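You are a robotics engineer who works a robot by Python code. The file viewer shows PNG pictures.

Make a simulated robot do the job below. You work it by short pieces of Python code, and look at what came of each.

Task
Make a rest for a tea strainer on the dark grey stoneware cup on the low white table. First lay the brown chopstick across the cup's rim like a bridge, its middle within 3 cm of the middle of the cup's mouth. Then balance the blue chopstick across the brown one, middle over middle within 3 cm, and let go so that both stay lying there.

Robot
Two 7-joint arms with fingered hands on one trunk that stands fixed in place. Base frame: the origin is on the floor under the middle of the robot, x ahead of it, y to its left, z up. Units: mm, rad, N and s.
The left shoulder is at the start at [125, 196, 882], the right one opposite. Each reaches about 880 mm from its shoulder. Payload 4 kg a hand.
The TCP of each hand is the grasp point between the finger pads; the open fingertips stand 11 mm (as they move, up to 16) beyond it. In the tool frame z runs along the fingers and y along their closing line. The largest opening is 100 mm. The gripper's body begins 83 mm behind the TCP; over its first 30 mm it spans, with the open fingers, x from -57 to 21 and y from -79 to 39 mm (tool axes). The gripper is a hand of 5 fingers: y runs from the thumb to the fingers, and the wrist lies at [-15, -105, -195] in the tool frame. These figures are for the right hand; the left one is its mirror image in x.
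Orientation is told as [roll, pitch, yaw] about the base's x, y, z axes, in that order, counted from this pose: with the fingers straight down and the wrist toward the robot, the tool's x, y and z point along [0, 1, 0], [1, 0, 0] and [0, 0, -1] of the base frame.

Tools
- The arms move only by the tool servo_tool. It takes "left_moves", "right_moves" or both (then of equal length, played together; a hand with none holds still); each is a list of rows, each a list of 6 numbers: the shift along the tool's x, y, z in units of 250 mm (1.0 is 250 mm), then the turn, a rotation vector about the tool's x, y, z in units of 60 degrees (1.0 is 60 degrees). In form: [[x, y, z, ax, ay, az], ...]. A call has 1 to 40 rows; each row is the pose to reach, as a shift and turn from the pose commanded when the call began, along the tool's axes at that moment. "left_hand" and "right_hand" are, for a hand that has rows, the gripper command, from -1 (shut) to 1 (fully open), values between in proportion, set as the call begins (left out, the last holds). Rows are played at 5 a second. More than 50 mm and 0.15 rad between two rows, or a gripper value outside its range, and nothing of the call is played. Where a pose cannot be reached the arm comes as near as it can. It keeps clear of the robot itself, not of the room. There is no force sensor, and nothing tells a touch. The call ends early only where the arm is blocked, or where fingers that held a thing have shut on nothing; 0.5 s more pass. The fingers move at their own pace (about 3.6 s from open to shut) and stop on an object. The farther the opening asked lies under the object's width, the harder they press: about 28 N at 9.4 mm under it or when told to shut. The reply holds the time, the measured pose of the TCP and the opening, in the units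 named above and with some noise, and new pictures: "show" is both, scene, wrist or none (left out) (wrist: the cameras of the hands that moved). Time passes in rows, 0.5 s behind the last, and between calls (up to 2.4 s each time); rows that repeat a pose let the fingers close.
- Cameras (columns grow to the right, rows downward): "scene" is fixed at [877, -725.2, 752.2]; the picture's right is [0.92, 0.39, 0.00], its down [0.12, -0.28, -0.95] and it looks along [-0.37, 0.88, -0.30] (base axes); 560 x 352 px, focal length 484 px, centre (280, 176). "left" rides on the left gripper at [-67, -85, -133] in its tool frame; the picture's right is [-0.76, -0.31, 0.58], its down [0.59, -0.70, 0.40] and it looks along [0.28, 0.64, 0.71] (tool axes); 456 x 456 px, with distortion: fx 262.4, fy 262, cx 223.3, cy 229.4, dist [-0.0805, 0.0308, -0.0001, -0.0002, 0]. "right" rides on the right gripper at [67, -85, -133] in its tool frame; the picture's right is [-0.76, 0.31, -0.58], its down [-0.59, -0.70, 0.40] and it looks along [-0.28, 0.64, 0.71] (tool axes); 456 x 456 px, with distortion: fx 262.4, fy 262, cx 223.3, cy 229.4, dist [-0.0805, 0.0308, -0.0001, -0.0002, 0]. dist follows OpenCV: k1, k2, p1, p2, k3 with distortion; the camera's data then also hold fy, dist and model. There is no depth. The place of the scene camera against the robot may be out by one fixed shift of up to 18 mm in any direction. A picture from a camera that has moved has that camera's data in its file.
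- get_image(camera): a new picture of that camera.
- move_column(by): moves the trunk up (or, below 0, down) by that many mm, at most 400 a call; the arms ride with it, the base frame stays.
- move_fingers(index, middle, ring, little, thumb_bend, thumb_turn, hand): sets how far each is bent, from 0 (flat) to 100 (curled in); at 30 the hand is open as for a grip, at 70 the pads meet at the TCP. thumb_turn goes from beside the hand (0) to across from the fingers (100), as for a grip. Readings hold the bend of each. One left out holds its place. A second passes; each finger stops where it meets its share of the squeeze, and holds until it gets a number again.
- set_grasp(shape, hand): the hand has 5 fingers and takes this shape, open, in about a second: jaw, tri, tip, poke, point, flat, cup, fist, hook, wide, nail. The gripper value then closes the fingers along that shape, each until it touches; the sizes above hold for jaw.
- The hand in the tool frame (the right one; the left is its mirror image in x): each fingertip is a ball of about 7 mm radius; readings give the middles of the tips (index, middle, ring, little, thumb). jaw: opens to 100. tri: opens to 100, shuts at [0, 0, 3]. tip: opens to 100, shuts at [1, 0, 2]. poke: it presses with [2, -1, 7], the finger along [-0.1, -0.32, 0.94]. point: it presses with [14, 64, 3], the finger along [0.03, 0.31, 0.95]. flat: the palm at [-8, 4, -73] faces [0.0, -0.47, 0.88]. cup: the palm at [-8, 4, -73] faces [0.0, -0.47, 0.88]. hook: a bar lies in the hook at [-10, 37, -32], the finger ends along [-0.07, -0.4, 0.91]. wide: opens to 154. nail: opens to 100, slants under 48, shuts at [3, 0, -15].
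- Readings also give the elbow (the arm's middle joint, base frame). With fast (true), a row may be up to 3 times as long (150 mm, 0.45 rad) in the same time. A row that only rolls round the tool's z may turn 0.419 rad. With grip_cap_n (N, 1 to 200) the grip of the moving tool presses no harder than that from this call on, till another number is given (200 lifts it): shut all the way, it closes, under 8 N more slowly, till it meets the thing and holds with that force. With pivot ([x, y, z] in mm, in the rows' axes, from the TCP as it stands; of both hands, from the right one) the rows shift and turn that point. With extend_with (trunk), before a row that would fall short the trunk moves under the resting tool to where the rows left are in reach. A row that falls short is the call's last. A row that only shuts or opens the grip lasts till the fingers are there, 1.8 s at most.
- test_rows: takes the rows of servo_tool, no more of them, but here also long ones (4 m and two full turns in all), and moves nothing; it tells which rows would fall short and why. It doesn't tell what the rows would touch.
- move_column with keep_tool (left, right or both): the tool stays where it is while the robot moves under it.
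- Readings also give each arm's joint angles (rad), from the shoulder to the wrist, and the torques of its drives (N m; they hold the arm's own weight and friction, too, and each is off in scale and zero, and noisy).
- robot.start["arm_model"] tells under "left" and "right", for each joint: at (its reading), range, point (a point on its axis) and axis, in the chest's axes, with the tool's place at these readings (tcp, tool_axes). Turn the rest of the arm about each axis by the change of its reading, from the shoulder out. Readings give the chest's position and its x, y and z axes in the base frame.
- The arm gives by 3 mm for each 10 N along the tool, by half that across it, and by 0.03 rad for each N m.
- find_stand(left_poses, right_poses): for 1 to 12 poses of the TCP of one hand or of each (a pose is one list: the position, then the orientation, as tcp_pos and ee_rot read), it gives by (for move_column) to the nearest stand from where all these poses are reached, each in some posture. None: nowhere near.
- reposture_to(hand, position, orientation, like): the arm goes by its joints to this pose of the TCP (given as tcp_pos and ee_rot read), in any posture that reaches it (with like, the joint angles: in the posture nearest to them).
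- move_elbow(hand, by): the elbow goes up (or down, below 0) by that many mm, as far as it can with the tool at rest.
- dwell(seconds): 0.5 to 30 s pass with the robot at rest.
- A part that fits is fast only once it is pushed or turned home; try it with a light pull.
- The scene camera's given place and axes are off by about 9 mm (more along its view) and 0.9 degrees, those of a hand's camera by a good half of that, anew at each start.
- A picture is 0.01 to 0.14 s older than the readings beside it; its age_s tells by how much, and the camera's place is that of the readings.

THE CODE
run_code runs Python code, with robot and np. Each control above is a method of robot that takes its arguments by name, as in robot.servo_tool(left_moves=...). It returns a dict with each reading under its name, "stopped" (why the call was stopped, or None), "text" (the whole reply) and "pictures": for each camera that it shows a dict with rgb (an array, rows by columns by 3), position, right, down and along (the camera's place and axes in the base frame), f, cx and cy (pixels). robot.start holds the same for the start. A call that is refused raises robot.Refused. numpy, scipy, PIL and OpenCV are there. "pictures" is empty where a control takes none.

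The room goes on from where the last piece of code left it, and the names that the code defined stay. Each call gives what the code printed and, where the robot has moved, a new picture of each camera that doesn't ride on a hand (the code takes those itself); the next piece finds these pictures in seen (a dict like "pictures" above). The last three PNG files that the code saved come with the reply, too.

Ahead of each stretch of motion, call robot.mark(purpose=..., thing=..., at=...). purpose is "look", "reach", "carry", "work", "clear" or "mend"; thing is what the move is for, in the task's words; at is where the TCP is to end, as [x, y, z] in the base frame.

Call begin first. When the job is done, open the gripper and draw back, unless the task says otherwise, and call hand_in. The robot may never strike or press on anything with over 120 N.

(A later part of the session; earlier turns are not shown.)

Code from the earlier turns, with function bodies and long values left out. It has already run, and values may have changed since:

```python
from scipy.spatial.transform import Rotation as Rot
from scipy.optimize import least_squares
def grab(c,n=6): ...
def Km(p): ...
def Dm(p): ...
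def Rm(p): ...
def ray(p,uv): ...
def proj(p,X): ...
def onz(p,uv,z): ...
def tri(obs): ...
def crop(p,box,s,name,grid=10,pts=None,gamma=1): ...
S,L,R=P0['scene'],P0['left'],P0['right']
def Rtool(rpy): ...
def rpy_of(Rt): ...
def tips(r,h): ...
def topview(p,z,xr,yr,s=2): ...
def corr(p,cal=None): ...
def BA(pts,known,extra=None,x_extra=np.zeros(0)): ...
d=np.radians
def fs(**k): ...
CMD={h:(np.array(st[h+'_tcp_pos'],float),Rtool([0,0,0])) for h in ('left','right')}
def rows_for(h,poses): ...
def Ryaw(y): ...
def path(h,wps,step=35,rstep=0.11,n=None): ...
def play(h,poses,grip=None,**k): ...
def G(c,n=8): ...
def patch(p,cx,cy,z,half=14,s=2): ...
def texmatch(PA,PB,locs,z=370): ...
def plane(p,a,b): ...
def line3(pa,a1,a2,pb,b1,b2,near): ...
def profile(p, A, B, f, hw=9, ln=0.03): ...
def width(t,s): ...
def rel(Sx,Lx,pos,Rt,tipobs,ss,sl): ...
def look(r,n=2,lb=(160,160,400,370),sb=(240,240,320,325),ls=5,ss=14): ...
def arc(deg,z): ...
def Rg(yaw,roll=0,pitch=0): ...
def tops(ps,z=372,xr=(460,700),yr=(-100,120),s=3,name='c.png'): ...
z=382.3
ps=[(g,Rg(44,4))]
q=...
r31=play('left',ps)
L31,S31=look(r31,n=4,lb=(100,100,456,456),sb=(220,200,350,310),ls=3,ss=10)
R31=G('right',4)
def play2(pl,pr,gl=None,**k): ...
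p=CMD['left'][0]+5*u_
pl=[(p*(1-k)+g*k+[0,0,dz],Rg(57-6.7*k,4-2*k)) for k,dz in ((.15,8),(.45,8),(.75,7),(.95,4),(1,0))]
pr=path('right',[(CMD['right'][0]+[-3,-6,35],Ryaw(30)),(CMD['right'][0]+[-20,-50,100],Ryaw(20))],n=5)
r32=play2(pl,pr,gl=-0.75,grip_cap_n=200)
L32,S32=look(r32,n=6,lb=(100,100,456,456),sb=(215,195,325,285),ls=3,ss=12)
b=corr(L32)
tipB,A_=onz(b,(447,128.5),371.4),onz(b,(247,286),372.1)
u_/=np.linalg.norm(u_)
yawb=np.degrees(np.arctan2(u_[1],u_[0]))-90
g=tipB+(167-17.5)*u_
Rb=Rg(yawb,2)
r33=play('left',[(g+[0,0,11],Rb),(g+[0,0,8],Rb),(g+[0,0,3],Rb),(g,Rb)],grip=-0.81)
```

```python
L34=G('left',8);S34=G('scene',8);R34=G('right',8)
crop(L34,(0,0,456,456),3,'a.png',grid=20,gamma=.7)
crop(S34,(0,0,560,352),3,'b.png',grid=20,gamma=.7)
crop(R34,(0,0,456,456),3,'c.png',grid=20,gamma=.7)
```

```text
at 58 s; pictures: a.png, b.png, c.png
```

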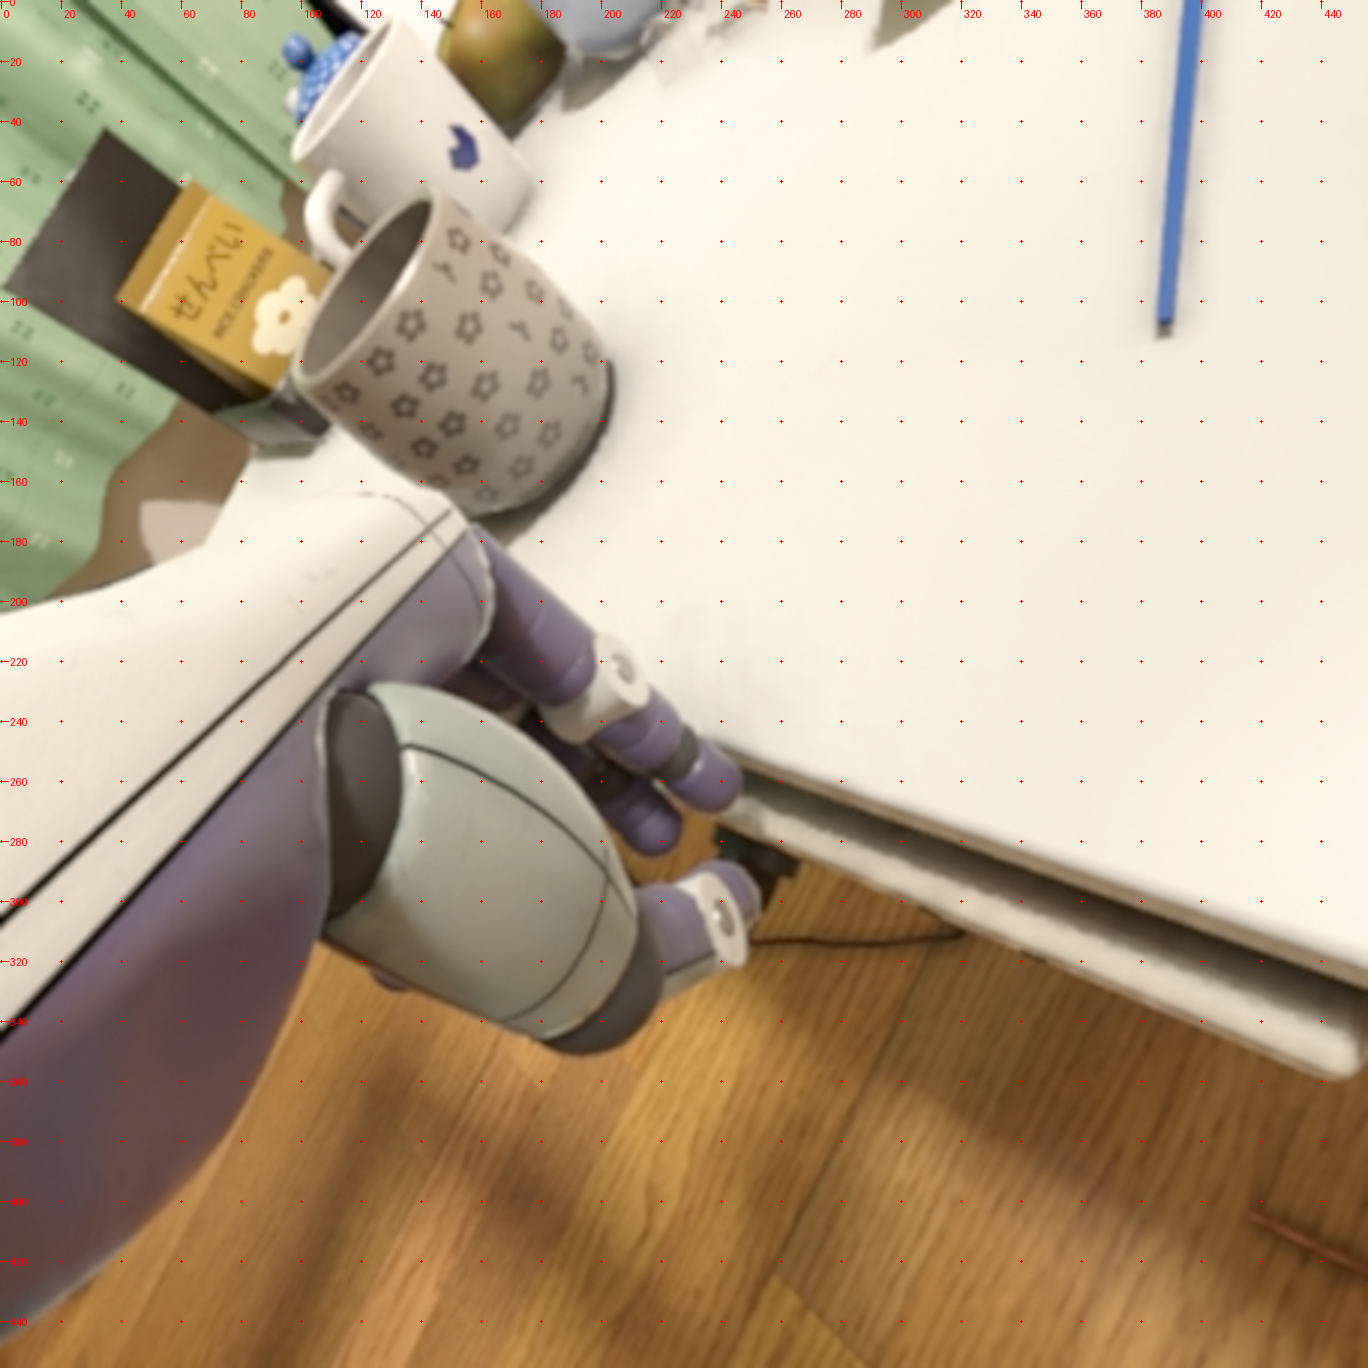

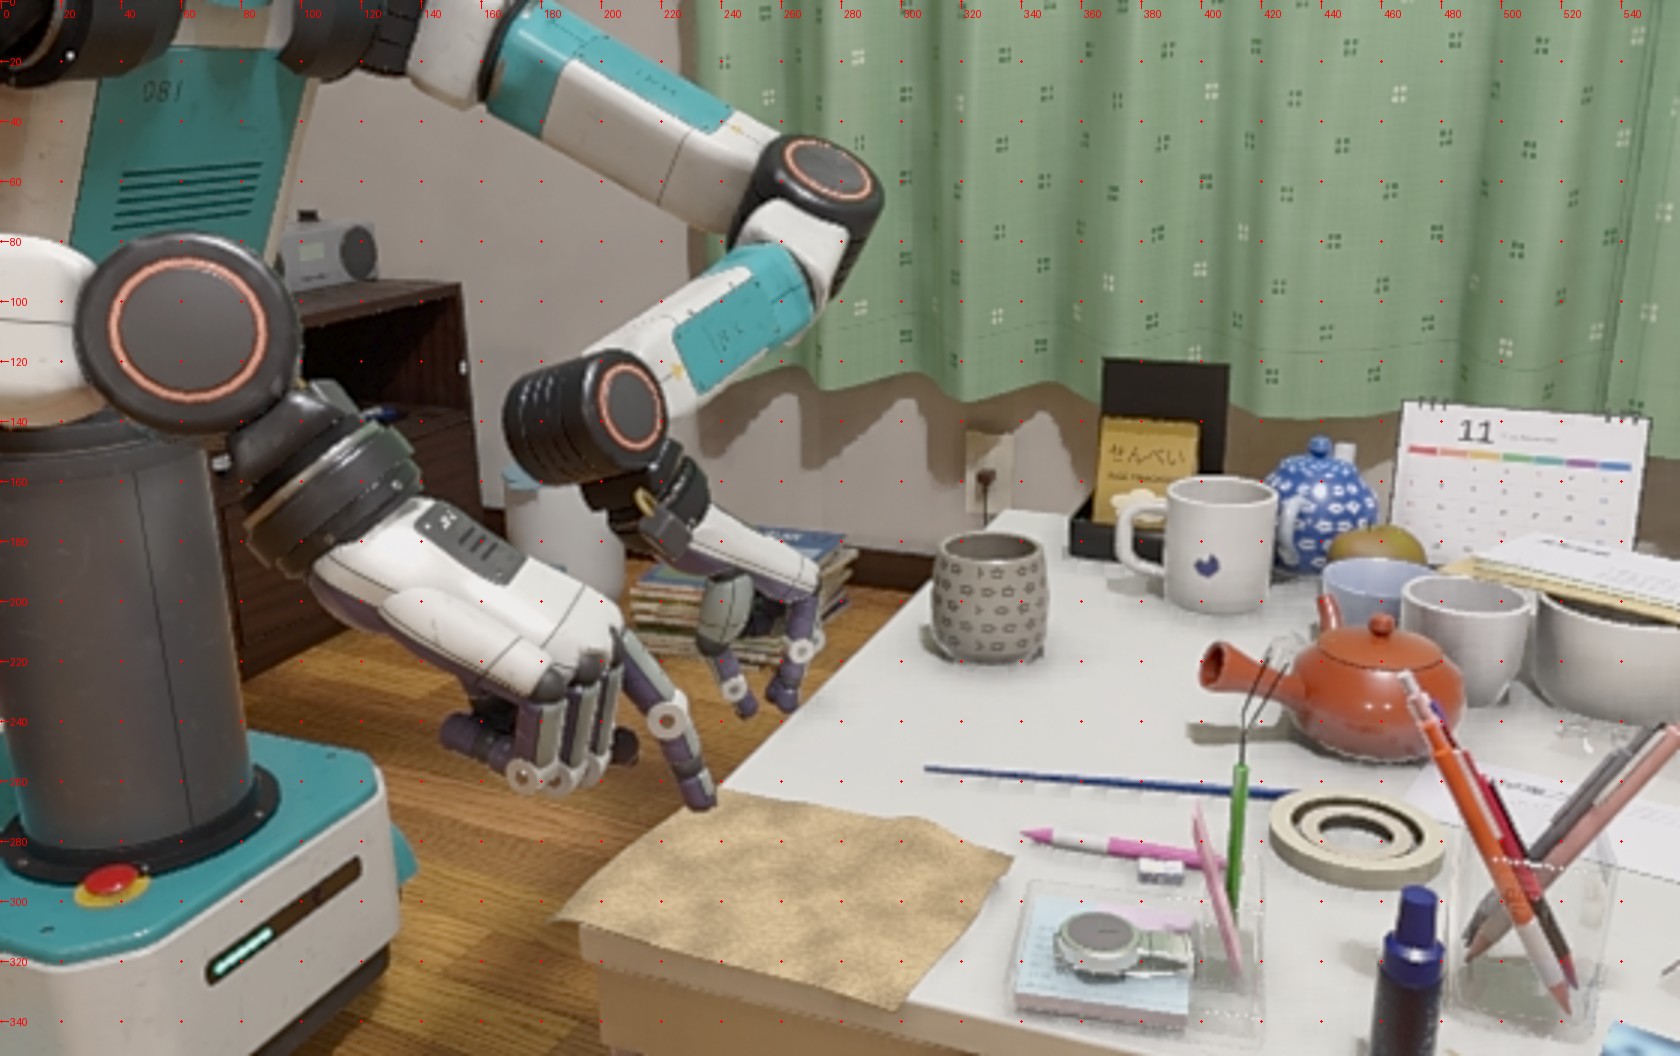

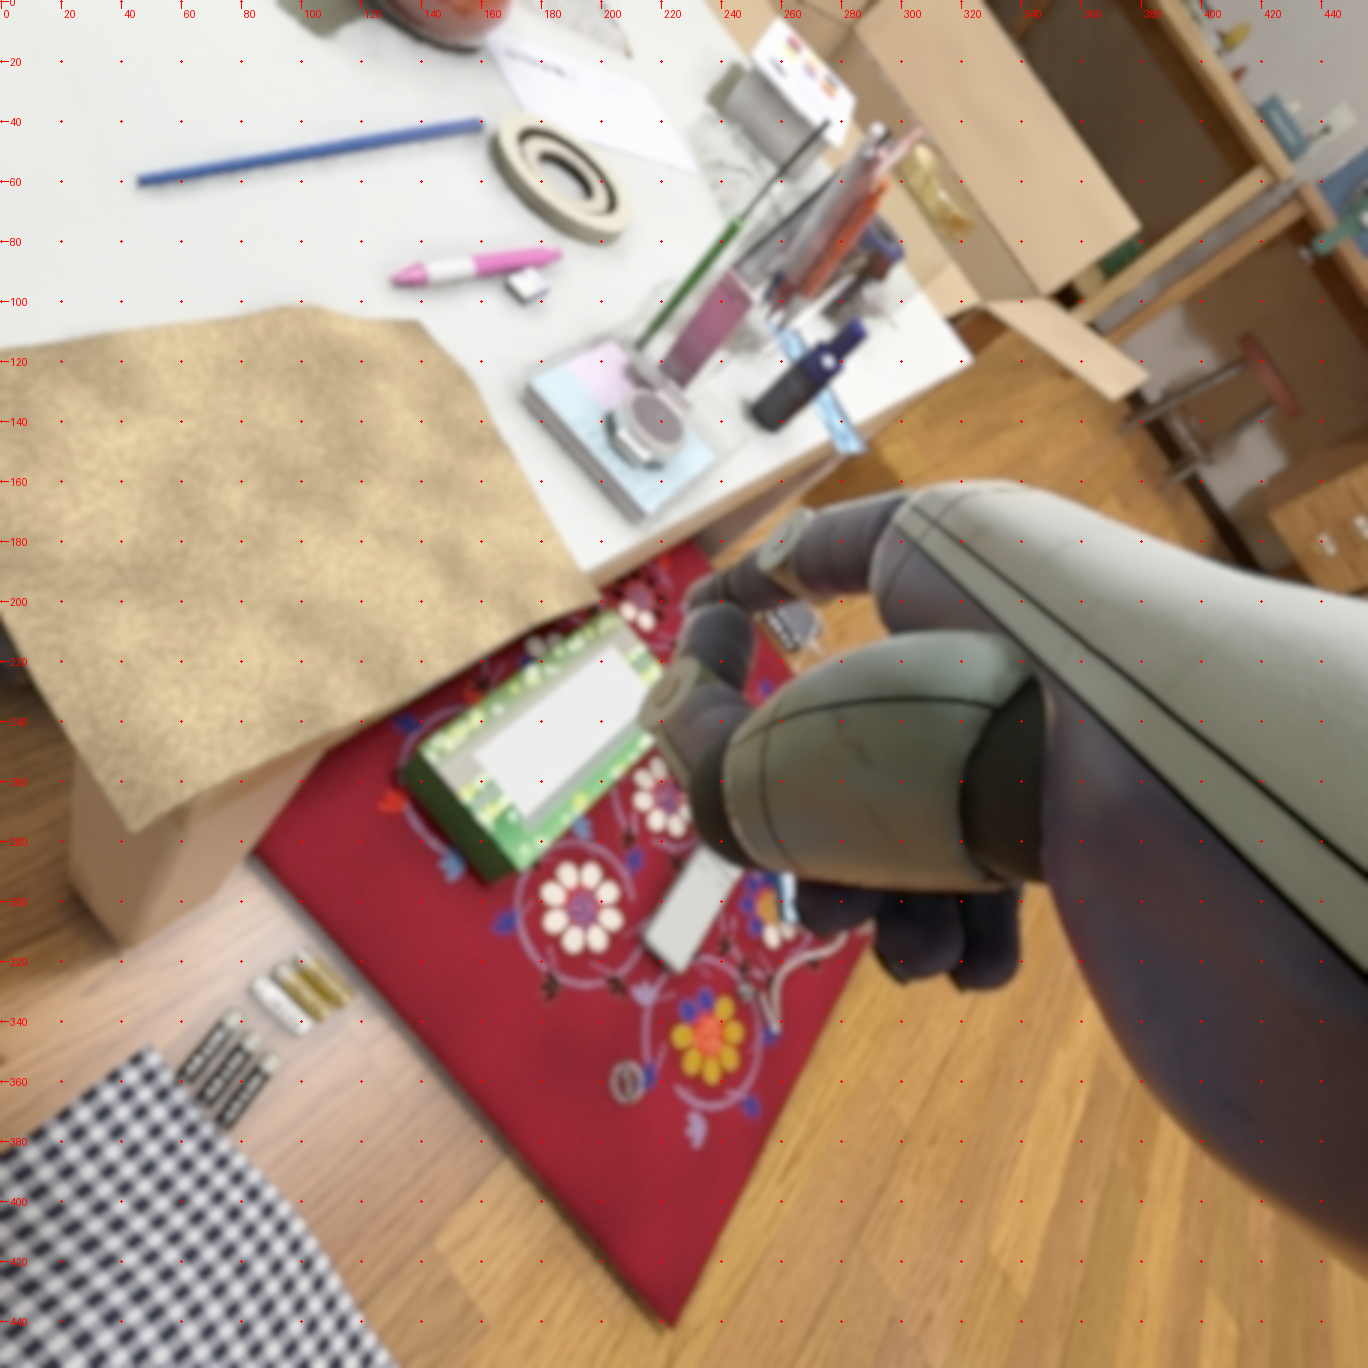

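```python
crop(L34,(390,380,456,446),16,'a.png',grid=5,gamma=.6)
b=corr(L34); E1,E2=onz(b,(417,405),2.5),onz(b,(455,423.5),2.5); uf=(E2-E1)/np.linalg.norm(E2-E1); print(E1,E2,uf,E1+167*uf)
mid=E1+83*uf; print(mid)
AM=robot.start['arm_model']
def fk(h,q,cp,cR):
    m=AM[h]; T=np.eye(4); pts_=[]
    for i in range(7):
        p_=np.array(m['point'][i]); pts_.append(T[:3,:3]@p_+T[:3,3])
        Rj=Rot.from_rotvec(np.array(m['axis'][i])*(q[i]-m['at'][i])).as_matrix()
        J=np.eye(4);J[:3,:3]=Rj;J[:3,3]=p_-Rj@p_; T=T@J
    return cp+cR@(T[:3,:3]@np.array(m['tcp'])+T[:3,3]),cR@T[:3,:3]@np.array(m['tool_axes']).T,cp+np.array(pts_)@cR.T
cp,cR=np.array(r33['chest position']),np.array(r33['chest axes']).T
print(fk('left',r33['left_joint angles'],cp,cR))
for h in ('right','left'):
  for yaw in (0,20,-20):
    t=robot.test_rows(**{h+'_moves':rows_for(h,[([mid[0],mid[1],z],Ryaw(yaw)) for z in (400,200,100,50,13,-7)])})
    print(h,yaw,t['text'].split('\n')[0])
for uv in ((125,251),(133,303),(128,262),(0,318),(128,325)): print(uv,[onz(corr(S),uv,z).round() for z in (0,100,200,250,300)])
```

```text
[441.75456948 -47.57719792   2.5       ] [445.03490178 -86.89157737   2.5       ] [ 0.08314955 -0.99653708  0.        ] [ 455.64054355 -213.99889039    2.5       ]
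[ 448.65598174 -130.28977561    2.5       ]
(array([502.32345652,  55.0777618 , 375.58355234]), array([[-0.80089362,  0.59800385, -0.031927  ],
       [ 0.59756198,  0.80154793,  0.0205439 ],
       [ 0.03783807, -0.00265402, -0.999299  ]]), array([[148.72763   , 124.50193   , 820.57288   ],
       [148.72202751, 195.40192948, 820.58022525],
       [233.90303484, 229.94927155, 774.26622579],
       [438.04574166, 282.78518072, 655.03137398],
       [453.95302388, 185.33233159, 617.02127941],
       [433.6456348 , -24.21749028, 571.22133051],
       [452.0299775 ,   3.16527049, 527.25513028]]))
right 0 right hand would fall short: row 1, 2, 3, 4, 5, 6 (row 1: joint 5 at its end (1 is at the shoulder); short by 71.0 mm and 0.122 rad; another posture of the arm reaches the last pose; with extend_with the robot looks for a place from which the rows are in reach)
right 20 right hand would fall short: row 1, 2, 3, 4, 5, 6 (row 1: joint 5 at its end (1 is at the shoulder); short by 20.0 mm and 0.0 rad; another posture of the arm reaches the last pose; with extend_with the robot looks for a place from which the rows are in reach)
right -20 right hand would fall short: row 1, 2, 3, 4, 5, 6 (row 1: joint 5 at its end (1 is at the shoulder); short by 92.0 mm and 0.314 rad; no clear posture reaches the last pose from here; with extend_with the robot looks for a place from which the rows are in reach)
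left 0 left hand would fall short: row 4, 5, 6 (row 4: joint 2 at its end (1 is at the shoulder); short by 22.0 mm and 0.0 rad; no clear posture reaches the last pose from here; with extend_with the robot looks for a place from which the rows are in reach)
left 20 left hand would fall short: row 4, 5, 6 (row 4: joint 2 at its end (1 is at the shoulder); short by 48.0 mm and 0.0 rad; no clear posture reaches the last pose from here; with extend_with the robot looks for a place from which the rows are in reach)
left -20 left hand would fall short: row 4, 5, 6 (row 4: the arm is stretched; short by 7.0 mm and 0.0 rad; no clear posture reaches the last pose from here; with extend_with the robot looks for a place from which the rows are in reach)
(125, 251) [array([-231.,  510.,    0.]), array([-84., 348., 100.]), array([ 63., 185., 200.]), array([136., 104., 250.]), array([210.,  23., 300.])]
(133, 303) [array([ 15., 244.,   0.]), array([129., 117., 100.]), array([243., -10., 200.]), array([300., -74., 250.]), array([ 357., -137.,  300.])]
(128, 262) [array([-165.,  446.,    0.]), array([-27., 292., 100.]), array([111., 138., 200.]), array([180.,  61., 250.]), array([249., -16., 300.])]
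(0, 318) [array([-284.,   54.,    0.]), array([-130.,  -48.,  100.]), array([  23., -150.,  200.]), array([ 100., -201.,  250.]), array([ 177., -252.,  300.])]
(128, 325) [array([ 71., 152.,   0.]), array([178.,  37., 100.]), array([285., -78., 200.]), array([ 338., -136.,  250.]), array([ 392., -193.,  300.])]
at 58 s; pictures: scene, a.png
```

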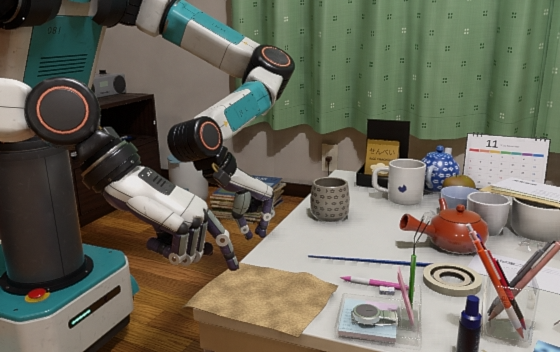

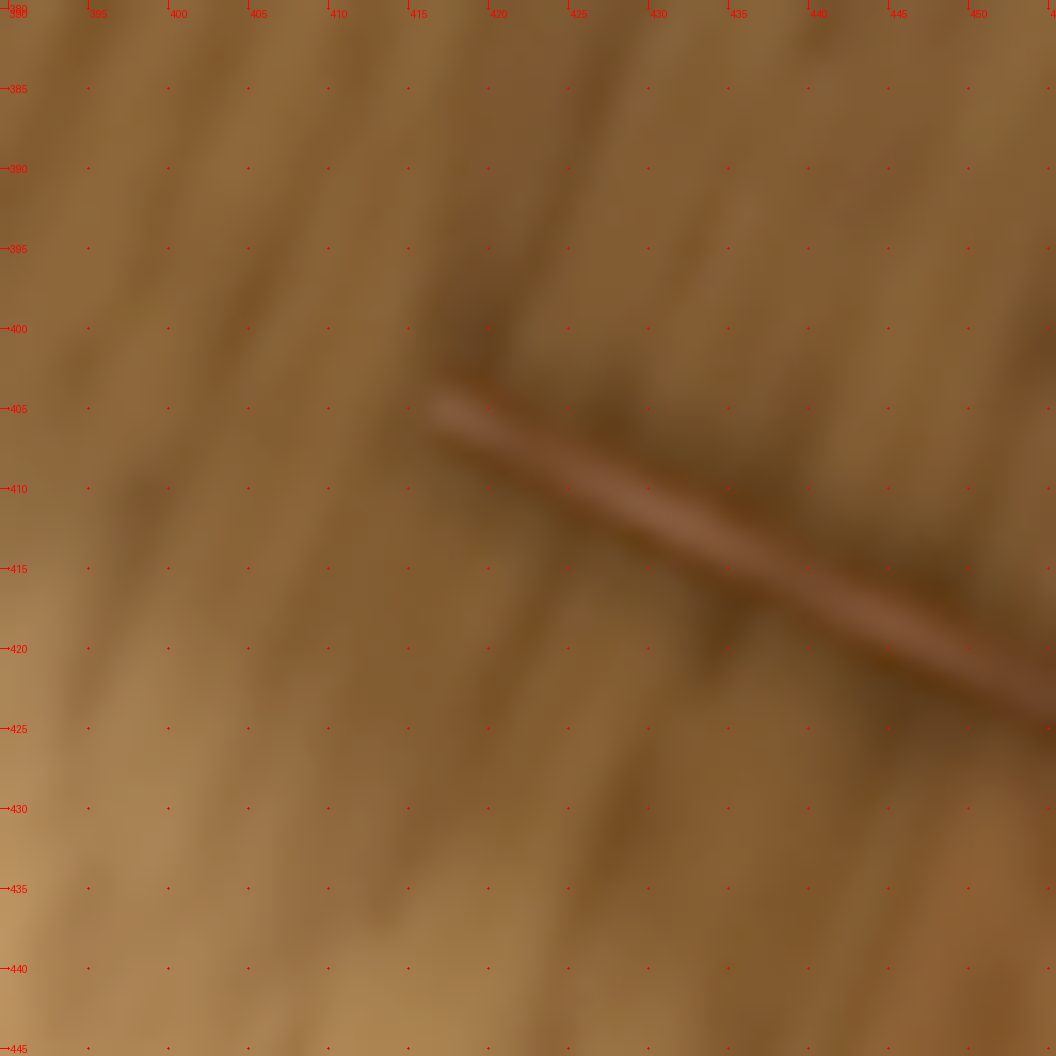

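```python
robot.mark(purpose="mend",thing="brown chopstick",at=[408,-125,8])
r=robot.set_grasp(shape="jaw",hand="right"); print(r['right_fingertips'])
r35=robot.move_fingers(hand="right",index=50,middle=30,ring=50,little=75,thumb_bend=30,thumb_turn=10); print(r35['text'])
S35=G('scene',16);R35=G('right',8)
crop(S35,(130,200,250,290),12,'a.png',grid=5,pts=proj(corr(S35),tips(r35,'right')),gamma=.6)
crop(R35,(100,130,380,400),4,'b.png',grid=10,pts=proj(corr(R35),tips(r35,'right')),gamma=.6)
a=corr(S)
def ony(p,uv,y): dd=ray(p,uv); return p['position']+dd*(y-p['position'][1])/dd[1]
print('column',ony(a,(47,270),0),'led',ony(a,(94,307),0))
```

```text
[[6.1, 56.8, -0.3], [-11.5, 49.1, 5.2], [-26.4, 47.9, 3.6], [-44.2, 43.6, -15.6], [2.3, -53.7, 4.0]]
t: 59.8
left_tcp_pos: [503.3, 56.0, 375.4]
left_ee_rot: [0.039, 0.003, 0.931]
left_finger_gap: 9.4
left_shape: tri
left_bend: [66.0, 66.0, 94.0, 96.0, 67.0, 100.0]
left_fingertips: [[-9.5, 12.5, 3.3], [8.3, 11.5, 4.2], [23.0, -16.1, -41.0], [32.8, -16.0, -49.1], [0.7, -12.8, 2.9]]
left_joint angles: [1.525, 0.342, -1.817, 1.885, 0.675, -1.925, 2.562]
left_joint torques: [10.38, -1.15, 3.6, 2.76, -0.44, -0.42, -0.02]
left_elbow: [437.5, 284.6, 655.8]
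right_tcp_pos: [565.6, -284.4, 472.5]
right_ee_rot: [-0.002, 0.002, 0.35]
right_finger_gap: 88.6
right_shape: fingers
right_bend: [50.0, 30.0, 47.0, 70.0, 30.0, 62.0]
right_fingertips: [[5.7, 31.8, 3.8], [-10.9, 58.0, 3.6], [-28.7, 36.0, 1.5], [-43.3, 10.5, -12.5], [56.6, -56.6, -9.9]]
right_joint angles: [0.927, 1.288, -0.82, 2.096, -2.258, 0.84, -2.628]
right_joint torques: [9.74, 9.78, 8.48, 2.78, -0.32, -0.59, 0.0]
right_elbow: [221.5, -519.3, 727.2]
trunk travel left (down, up): [-26.0, 721.0]
chest position: [131.1, -0.8, 828.9]
chest axes: [[0.8995, 0.0001, -0.4369], [0.0, 1.0, 0.0001], [0.4369, -0.0001, 0.8995]]
column [ -3.93622088   0.         226.95741322] led [121.58545728   0.         157.26199145]
at 60 s; pictures: scene, a.png, b.png
```

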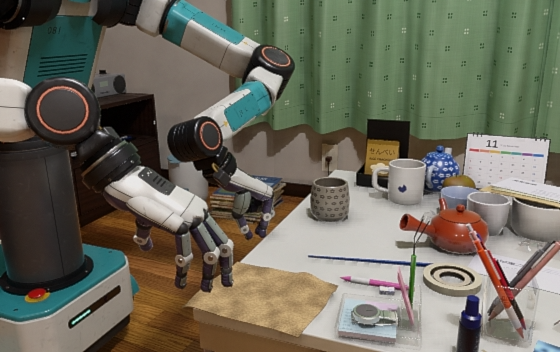

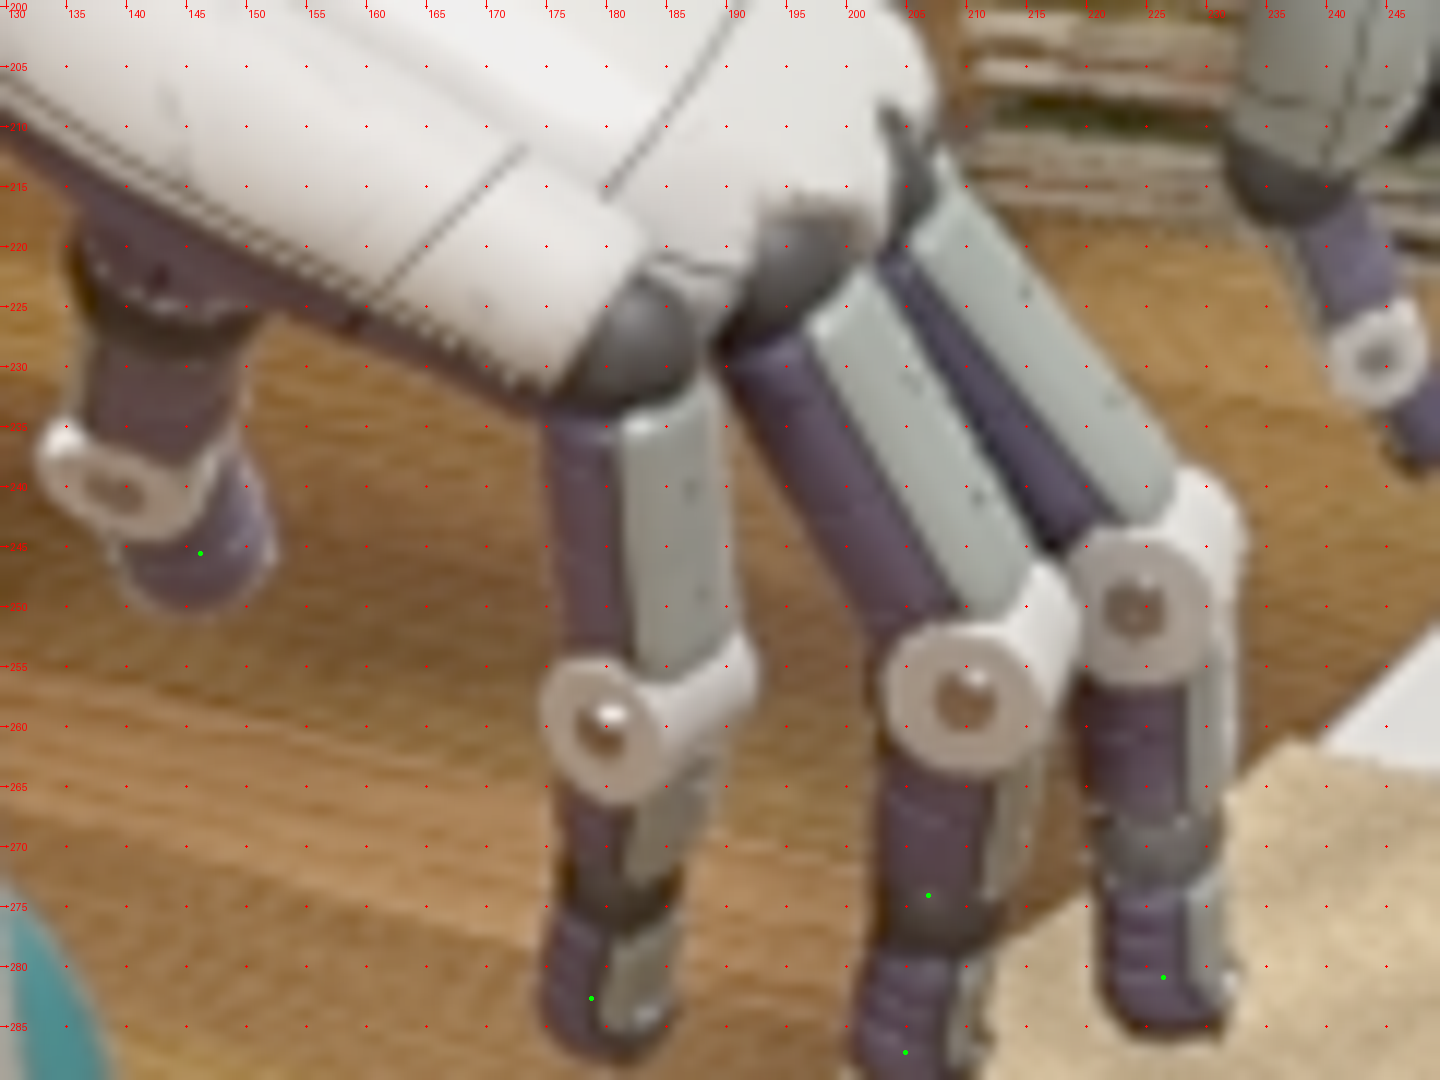

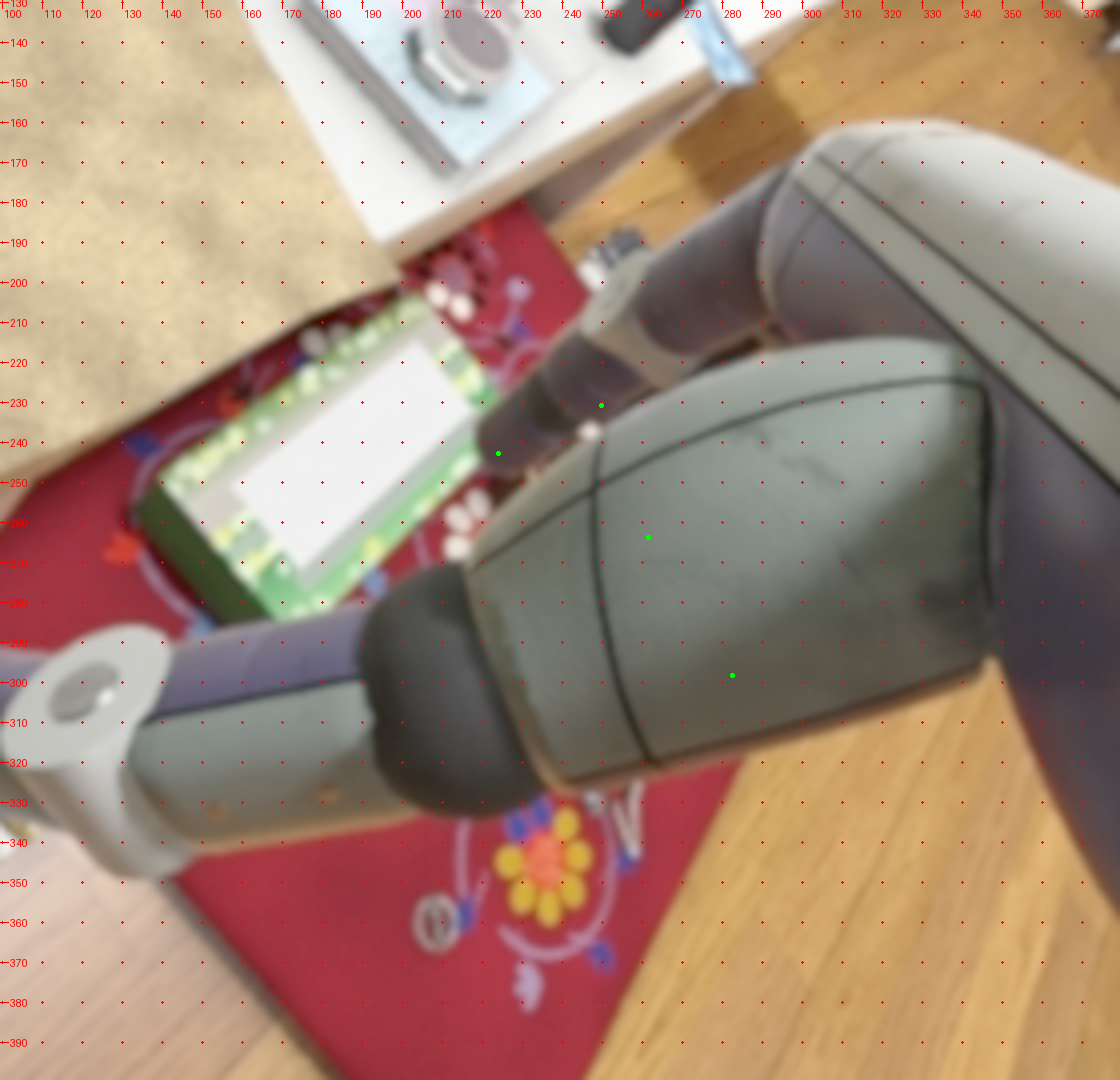

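```python
cp,cR=np.array(r35['chest position']),np.array(r35['chest axes']).T
def ik(h,p,Rt,q0,w=0.3):
    rg=np.array(AM[h]['range'])
    def f(q):
        P_,R_,_=fk(h,q,cp,cR); return np.r_[P_-p,300*Rot.from_matrix(Rt.T@R_).as_rotvec(),w*(q-q0)]
    s=least_squares(f,np.clip(q0,rg[:,0]+.03,rg[:,1]-.03),bounds=(rg[:,0]+.02,rg[:,1]-.02)); return s.x,np.abs(s.fun[:6]).max()
qc=np.array(r35['right_joint angles'])
Rf=Rg(5,0,-3)
q=np.array([0.5,0.4,-0.1,2.0,0.3,-1.3,0.3])
for P_ in ([440,-300,470],[400,-200,400],[400,-150,300],[405,-125,150],[408,-120,60],[408,-120,9]):
    q,e=ik('right',np.array(P_,float),Rf,q); J=fk('right',q,cp,cR)[2]; print(P_,q.round(2),round(e,1),'elbow',J[3].round(),'wrist',J[5].round())
q1,e=ik('right',np.array([440,-300,470.]),Rf,np.array([0.5,0.8,-0.4,2.2,0.6,-1.1,0.4])); print(q1.round(2),e)
for k in np.linspace(0,1,11):
    P_,R_,J=fk('right',qc*(1-k)+q1*k,cp,cR); print(round(k,1),P_.round(),(P_+R_@[0,60,0]).round(),J[3].round(),J[5].round())
for yaw in (10,20,30,45,60):
    Rt=Rg(yaw,0,-3); P_=np.array([609,196,446.])-Rt@np.array([-11,41,8.5])
    q,e=ik('right',P_,Rt,np.array([1.2,-0.1,-1.0,1.4,0.0,-1.7,1.0])); print(yaw,P_.round(),q.round(2),round(e,1))
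```

```text
[440, -300, 470] [-0.04  0.49  0.35  2.48  0.58 -1.32  0.11] 0.0 elbow [  33. -368.  545.] wrist [ 326. -325.  659.]
[400, -200, 400] [-0.17  0.23  0.01  2.49  0.13 -1.15  0.1 ] 0.0 elbow [ -23. -275.  532.] wrist [ 286. -225.  589.]
[400, -150, 300] [-0.17  0.09 -0.13  2.18 -0.06 -0.86  0.09] 0.0 elbow [ -26. -224.  525.] wrist [ 286. -175.  489.]
[405, -125, 150] [-0.02 -0.01 -0.12  1.6  -0.15 -0.44  0.1 ] 0.0 elbow [  20. -189.  501.] wrist [ 291. -150.  339.]
[408, -120, 60] [ 0.16 -0.07 -0.05  1.12 -0.19 -0.14  0.1 ] 0.0 elbow [  81. -171.  484.] wrist [ 294. -145.  249.]
[408, -120, 9] [ 0.35 -0.1   0.05  0.7  -0.21  0.11  0.03] 0.0 elbow [ 143. -163.  478.] wrist [ 294. -145.  198.]
[-0.15  0.74  0.29  2.48  0.57 -1.17  0.36] 0.0004886519999445227
0.0 [ 565. -284.  473.] [ 622. -264.  473.] [ 221. -520.  726.] [ 472. -334.  668.]
0.1 [ 551. -182.  511.] [ 610. -174.  511.] [ 218. -514.  705.] [ 465. -318.  665.]
0.2 [ 547. -120.  581.] [ 606. -120.  568.] [ 211. -508.  685.] [ 455. -305.  662.]
0.3 [ 560. -107.  656.] [ 611. -106.  626.] [ 200. -500.  665.] [ 444. -296.  659.]
0.4 [ 584. -138.  709.] [ 624. -124.  668.] [ 185. -493.  647.] [ 432. -292.  658.]
0.5 [ 608. -196.  722.] [ 638. -163.  683.] [ 167. -484.  631.] [ 418. -291.  657.]
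0.6 [ 619. -258.  694.] [ 645. -210.  669.] [ 145. -476.  618.] [ 403. -293.  656.]
0.7 [ 607. -305.  635.] [ 637. -253.  631.] [ 120. -466.  608.] [ 386. -299.  656.]
0.8 [ 570. -327.  567.] [ 611. -284.  578.] [  93. -456.  601.] [ 368. -306.  656.]
0.9 [ 512. -323.  507.] [ 565. -298.  522.] [  64. -446.  598.] [ 348. -315.  657.]
1.0 [ 440. -300.  470.] [ 500. -295.  473.] [  34. -435.  600.] [ 326. -325.  659.]
10 [566. 200. 452.] [ 1.09 -0.12 -1.16  1.59 -0.05 -1.58  1.02] 0.0
20 [566. 192. 452.] [ 1.1  -0.05 -1.15  1.65  0.05 -1.48  0.88] 0.0
30 [568. 185. 452.] [ 1.12  0.02 -1.14  1.68  0.18 -1.39  0.72] 0.0
45 [572. 175. 452.] [ 1.15  0.1  -1.11  1.69  0.4  -1.25  0.45] 0.0
60 [579. 166. 452.] [ 1.17  0.13 -1.05  1.64  0.64 -1.17  0.09] 0.0
at 60 s; pictures: none, as the robot has not moved
```

```python
ps=path('left',[([492,75,420],Rg(46)),([490,210,500],Rg(5)),([520,370,530],Rg(-45))],step=36,rstep=0.115)
t=robot.test_rows(left_moves=rows_for('left',ps)); print(len(ps),t['text'].split('\n')[0])
if 'every row' in t['text']:
    robot.mark(purpose="clear",thing="brown chopstick",at=[520,370,530])
    r36=play('left',ps)
    robot.mark(purpose="mend",thing="brown chopstick",at=[415,-260,450])
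    r=robot.move_fingers(hand="right",index=49,middle=27,ring=50,thumb_bend=12,thumb_turn=100)
    q1,e=ik('right',np.array([415,-260,450.]),Rf,np.array([-0.05,0.55,0.1,2.4,0.5,-1.1,0.3])); print(q1,e)
    r37=robot.reposture_to(hand="right",position=[415,-260,450],orientation=[float(v) for v in rpy_of(Rf)],like=[float(v) for v in q1])
    print(r37['text']); CMD['right']=(np.array([415,-260,450.]),Rf)
    R37=G('right',4); crop(R37,(0,0,456,456),3,'a.png',grid=20,gamma=.7)
    L37=G('left',4); crop(L37,(0,0,456,456),2,'b.png',grid=20,gamma=.7)
```

```text
20 every row is in reach
t 64.3 stopped None pos [519.7, 370.1, 529.6] rot [-0.002, 0.001, -0.788] gap 9.3 
 tips [[-9.5, 12.5, 3.3], [8.3, 11.5, 4.2], [23.0, -16.1, -41.0], [32.8, -16.0, -49.1], [-0.1, -11.8, 2.8]] bend [66.0, 66.0, 94.0, 96.0, 67.0, 100.0] 
 q [2.093, 1.618, -1.927, 1.979, 1.817, -0.74, -0.609] tau [5.13, -0.54, 4.76, 0.44, 0.48, 0.51, 0.02] elbow [160.9, 540.8, 810.4] chest [131.2, -0.7, 828.5]
[-0.08339286  1.40451552 -0.26557906  2.49327     0.10922994 -0.90946178  1.28325575] 10.0206947816813
Traceback (most recent call last):
  File "code59", line 10, in <module>
    r37=robot.reposture_to(hand="right",position=[415,-260,450],orientation=[float(v) for v in rpy_of(Rf)],like=[float(v) for v in q1])
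Refused: it found no way there; nothing moved
at 66 s; pictures: scene
```

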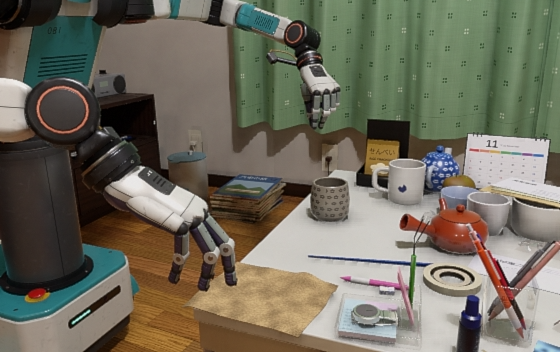

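```python
Pq=np.array([440,-310,410.])
q1,e=ik('right',Pq,Rf,np.array([0.0,0.6,0.1,2.3,0.5,-1.1,0.3])); print(q1.round(2),e)
for k in np.linspace(0,1,6):
    P_,R_,J=fk('right',qc*(1-k)+q1*k,cp,cR); print(round(k,1),P_.round(),(P_+R_@[0,60,0]).round(),J[3].round(),J[5].round())
if e<.5:
    robot.mark(purpose="mend",thing="brown chopstick",at=[float(v) for v in Pq])
    r37=robot.reposture_to(hand="right",position=[float(v) for v in Pq],orientation=[float(v) for v in rpy_of(Rf)],like=[float(v) for v in q1])
    print(r37['text']); CMD['right']=(Pq,Rf)
    R37=G('right',4); crop(R37,(0,0,456,456),3,'a.png',grid=20,gamma=.7)
    L37=G('left',4); crop(L37,(0,0,456,456),2,'b.png',grid=20,gamma=.7)
```

```text
[-0.16  0.64  0.23  2.34  0.51 -1.02  0.23] 9.764484639163129e-05
0.0 [ 565. -284.  473.] [ 622. -264.  473.] [ 221. -520.  726.] [ 472. -334.  668.]
0.2 [ 548. -122.  563.] [ 606. -123.  549.] [ 212. -504.  678.] [ 459. -305.  651.]
0.4 [ 589. -134.  675.] [ 629. -122.  632.] [ 184. -485.  634.] [ 438. -293.  635.]
0.6 [ 626. -254.  651.] [ 650. -207.  622.] [ 140. -462.  600.] [ 410. -295.  621.]
0.8 [ 574. -332.  515.] [ 614. -288.  523.] [  82. -436.  581.] [ 374. -311.  608.]
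1.0 [ 440. -310.  410.] [ 500. -305.  413.] [  17. -407.  581.] [ 326. -335.  599.]
t: 70.3
left_tcp_pos: [519.9, 370.1, 530.1]
left_ee_rot: [-0.001, 0.003, -0.786]
left_finger_gap: 9.3
left_shape: tri
left_bend: [66.0, 66.0, 94.0, 96.0, 67.0, 100.0]
left_fingertips: [[-9.5, 12.5, 3.3], [8.3, 11.5, 4.2], [23.0, -16.1, -41.0], [32.8, -16.0, -49.1], [-0.1, -11.8, 2.8]]
left_joint angles: [2.094, 1.618, -1.923, 1.981, 1.815, -0.744, -0.604]
left_joint torques: [5.32, -1.17, 5.05, 0.14, 0.58, 0.49, 0.03]
left_elbow: [160.9, 540.8, 810.4]
right_tcp_pos: [439.6, -309.9, 409.8]
right_ee_rot: [0.005, -0.051, 0.091]
right_finger_gap: 82.1
right_shape: fingers
right_bend: [49.0, 27.0, 50.0, 75.0, 10.0, 97.0]
right_fingertips: [[6.4, 33.1, 4.0], [-11.9, 62.4, 3.1], [-27.2, 33.2, 0.3], [-37.9, 1.0, -14.4], [2.7, -64.6, 1.2]]
right_joint angles: [-0.166, 0.648, 0.236, 2.337, 0.52, -1.014, 0.236]
right_joint torques: [0.92, 7.27, 5.41, 5.97, -0.32, 0.97, -0.07]
right_elbow: [19.8, -409.0, 582.1]
trunk travel left (down, up): [-26.0, 721.0]
chest position: [131.7, -0.3, 827.5]
chest axes: [[0.8989, 0.0, -0.4381], [0.0, 1.0, -0.0001], [0.4381, 0.0001, 0.8989]]
at 70 s; pictures: scene, a.png, b.png
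```

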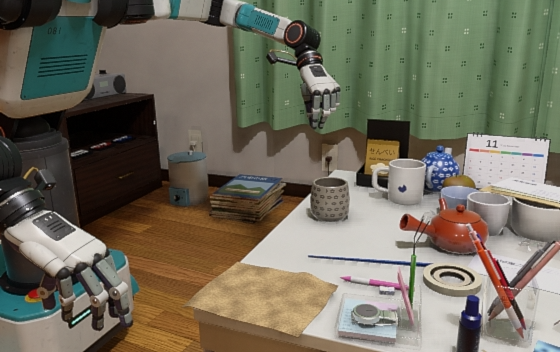

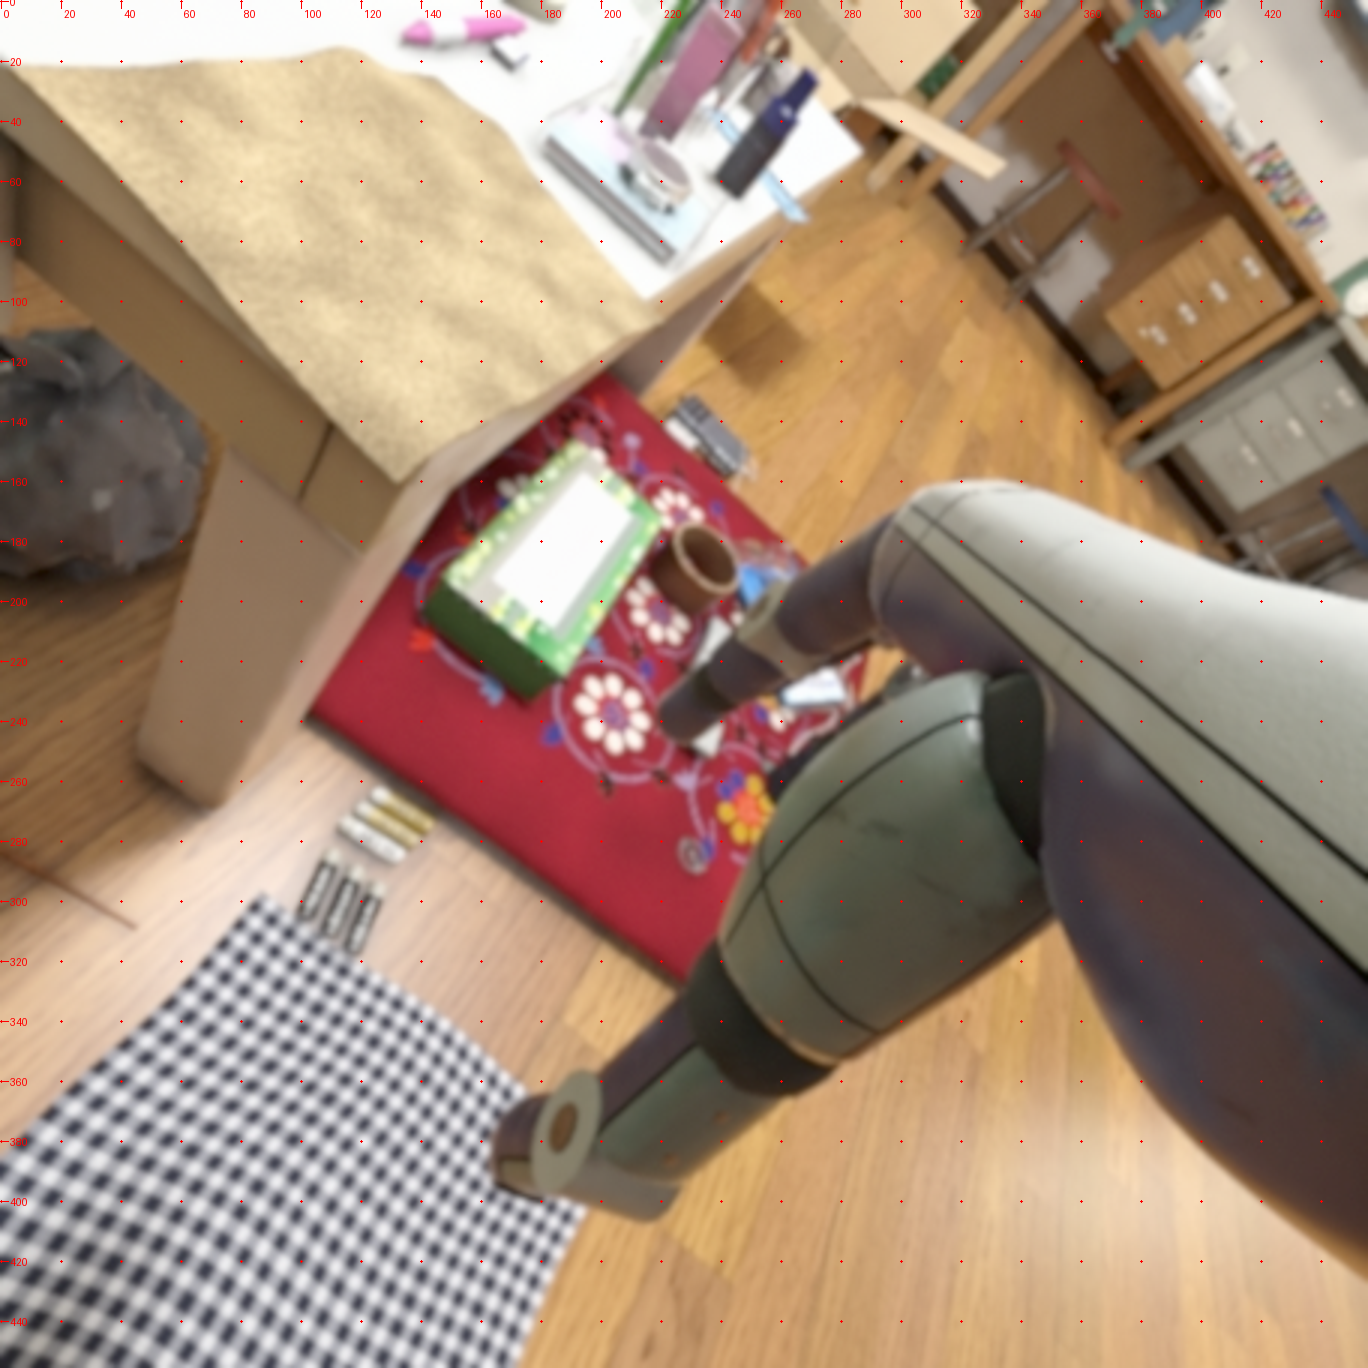

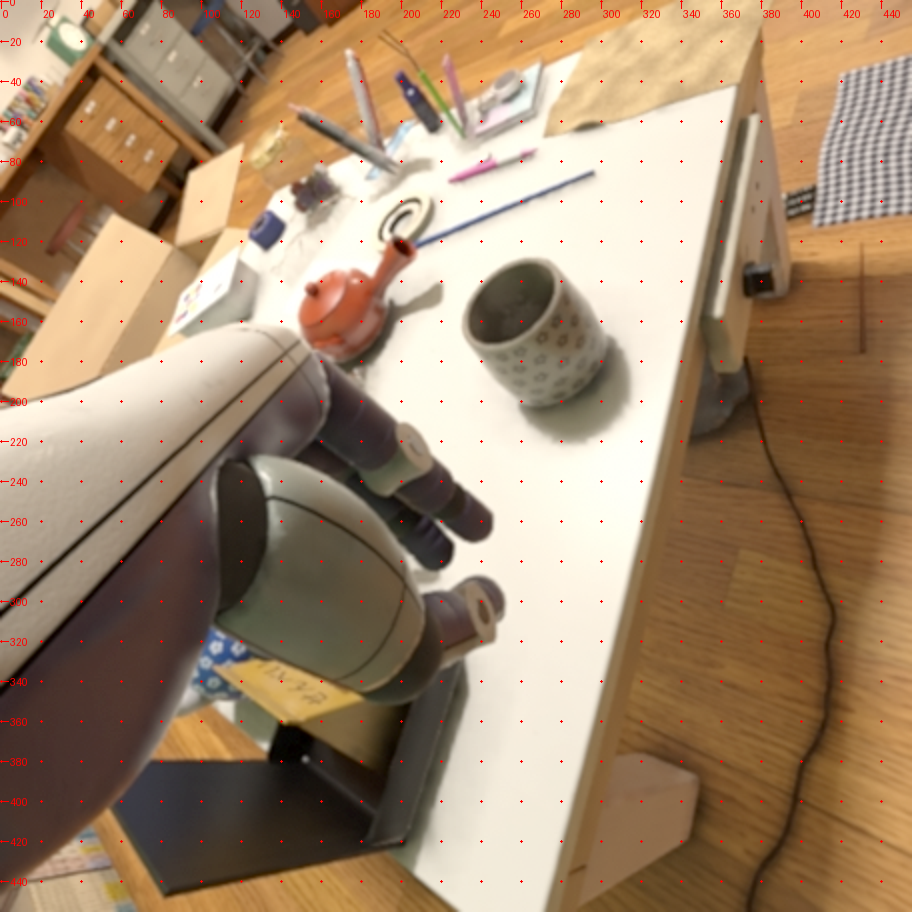

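```python
print(onz(corr(R37),(45,309),2),onz(corr(L37),(430.7,121),2),onz(corr(L37),(431,176),2.5))
Rf=Rg(4.5,3.5,-4.5)
ps=path('right',[([405,-250,320],Rg(5,1,-3.5)),([400,-135,160],Rf),([405,-112,60],Rf)],step=36)
t=robot.test_rows(right_moves=rows_for('right',ps+[(np.array([405,-112,8.]),Rf)])); print(len(ps),t['text'].split('\n')[0])
if 'every row' in t['text']:
    robot.mark(purpose="mend",thing="brown chopstick",at=[405,-112,9])
    r=robot.move_fingers(hand="right",thumb_bend=82)
    r38=play('right',ps)
    R38=G('right',8); crop(R38,(60,120,380,420),4,'a.png',grid=10,gamma=.7,pts=proj(corr(R38),tips(r38,'right')))
    L38=G('left',6); crop(L38,(376,70,456,200),10,'b.png',grid=10,gamma=.6,pts=proj(corr(L38),tips(r38,'right')))
```

```text
[ 456.66868028 -213.33702671    2.        ] [ 457.09598039 -204.35796709    2.        ] [444.43203676 -36.91856336   2.5       ]
15 every row is in reach
t 75.1 stopped None pos [405.3, -111.6, 59.4] rot [0.057, -0.075, 0.079] gap 8.6 
 tips [[6.4, 33.1, 4.0], [-11.9, 62.4, 3.1], [-27.2, 33.2, 0.3], [-37.9, 1.0, -14.4], [4.8, 14.3, -9.1]] bend [49.0, 27.0, 50.0, 75.0, 82.0, 100.0] 
 q [0.164, -0.014, -0.138, 1.105, -0.248, -0.101, 0.283] tau [1.12, -1.32, 0.17, 5.34, -0.11, 0.88, -0.05] elbow [81.8, -185.8, 485.9] chest [130.6, 0.6, 826.9]
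at 75 s; pictures: scene, a.png, b.png
```

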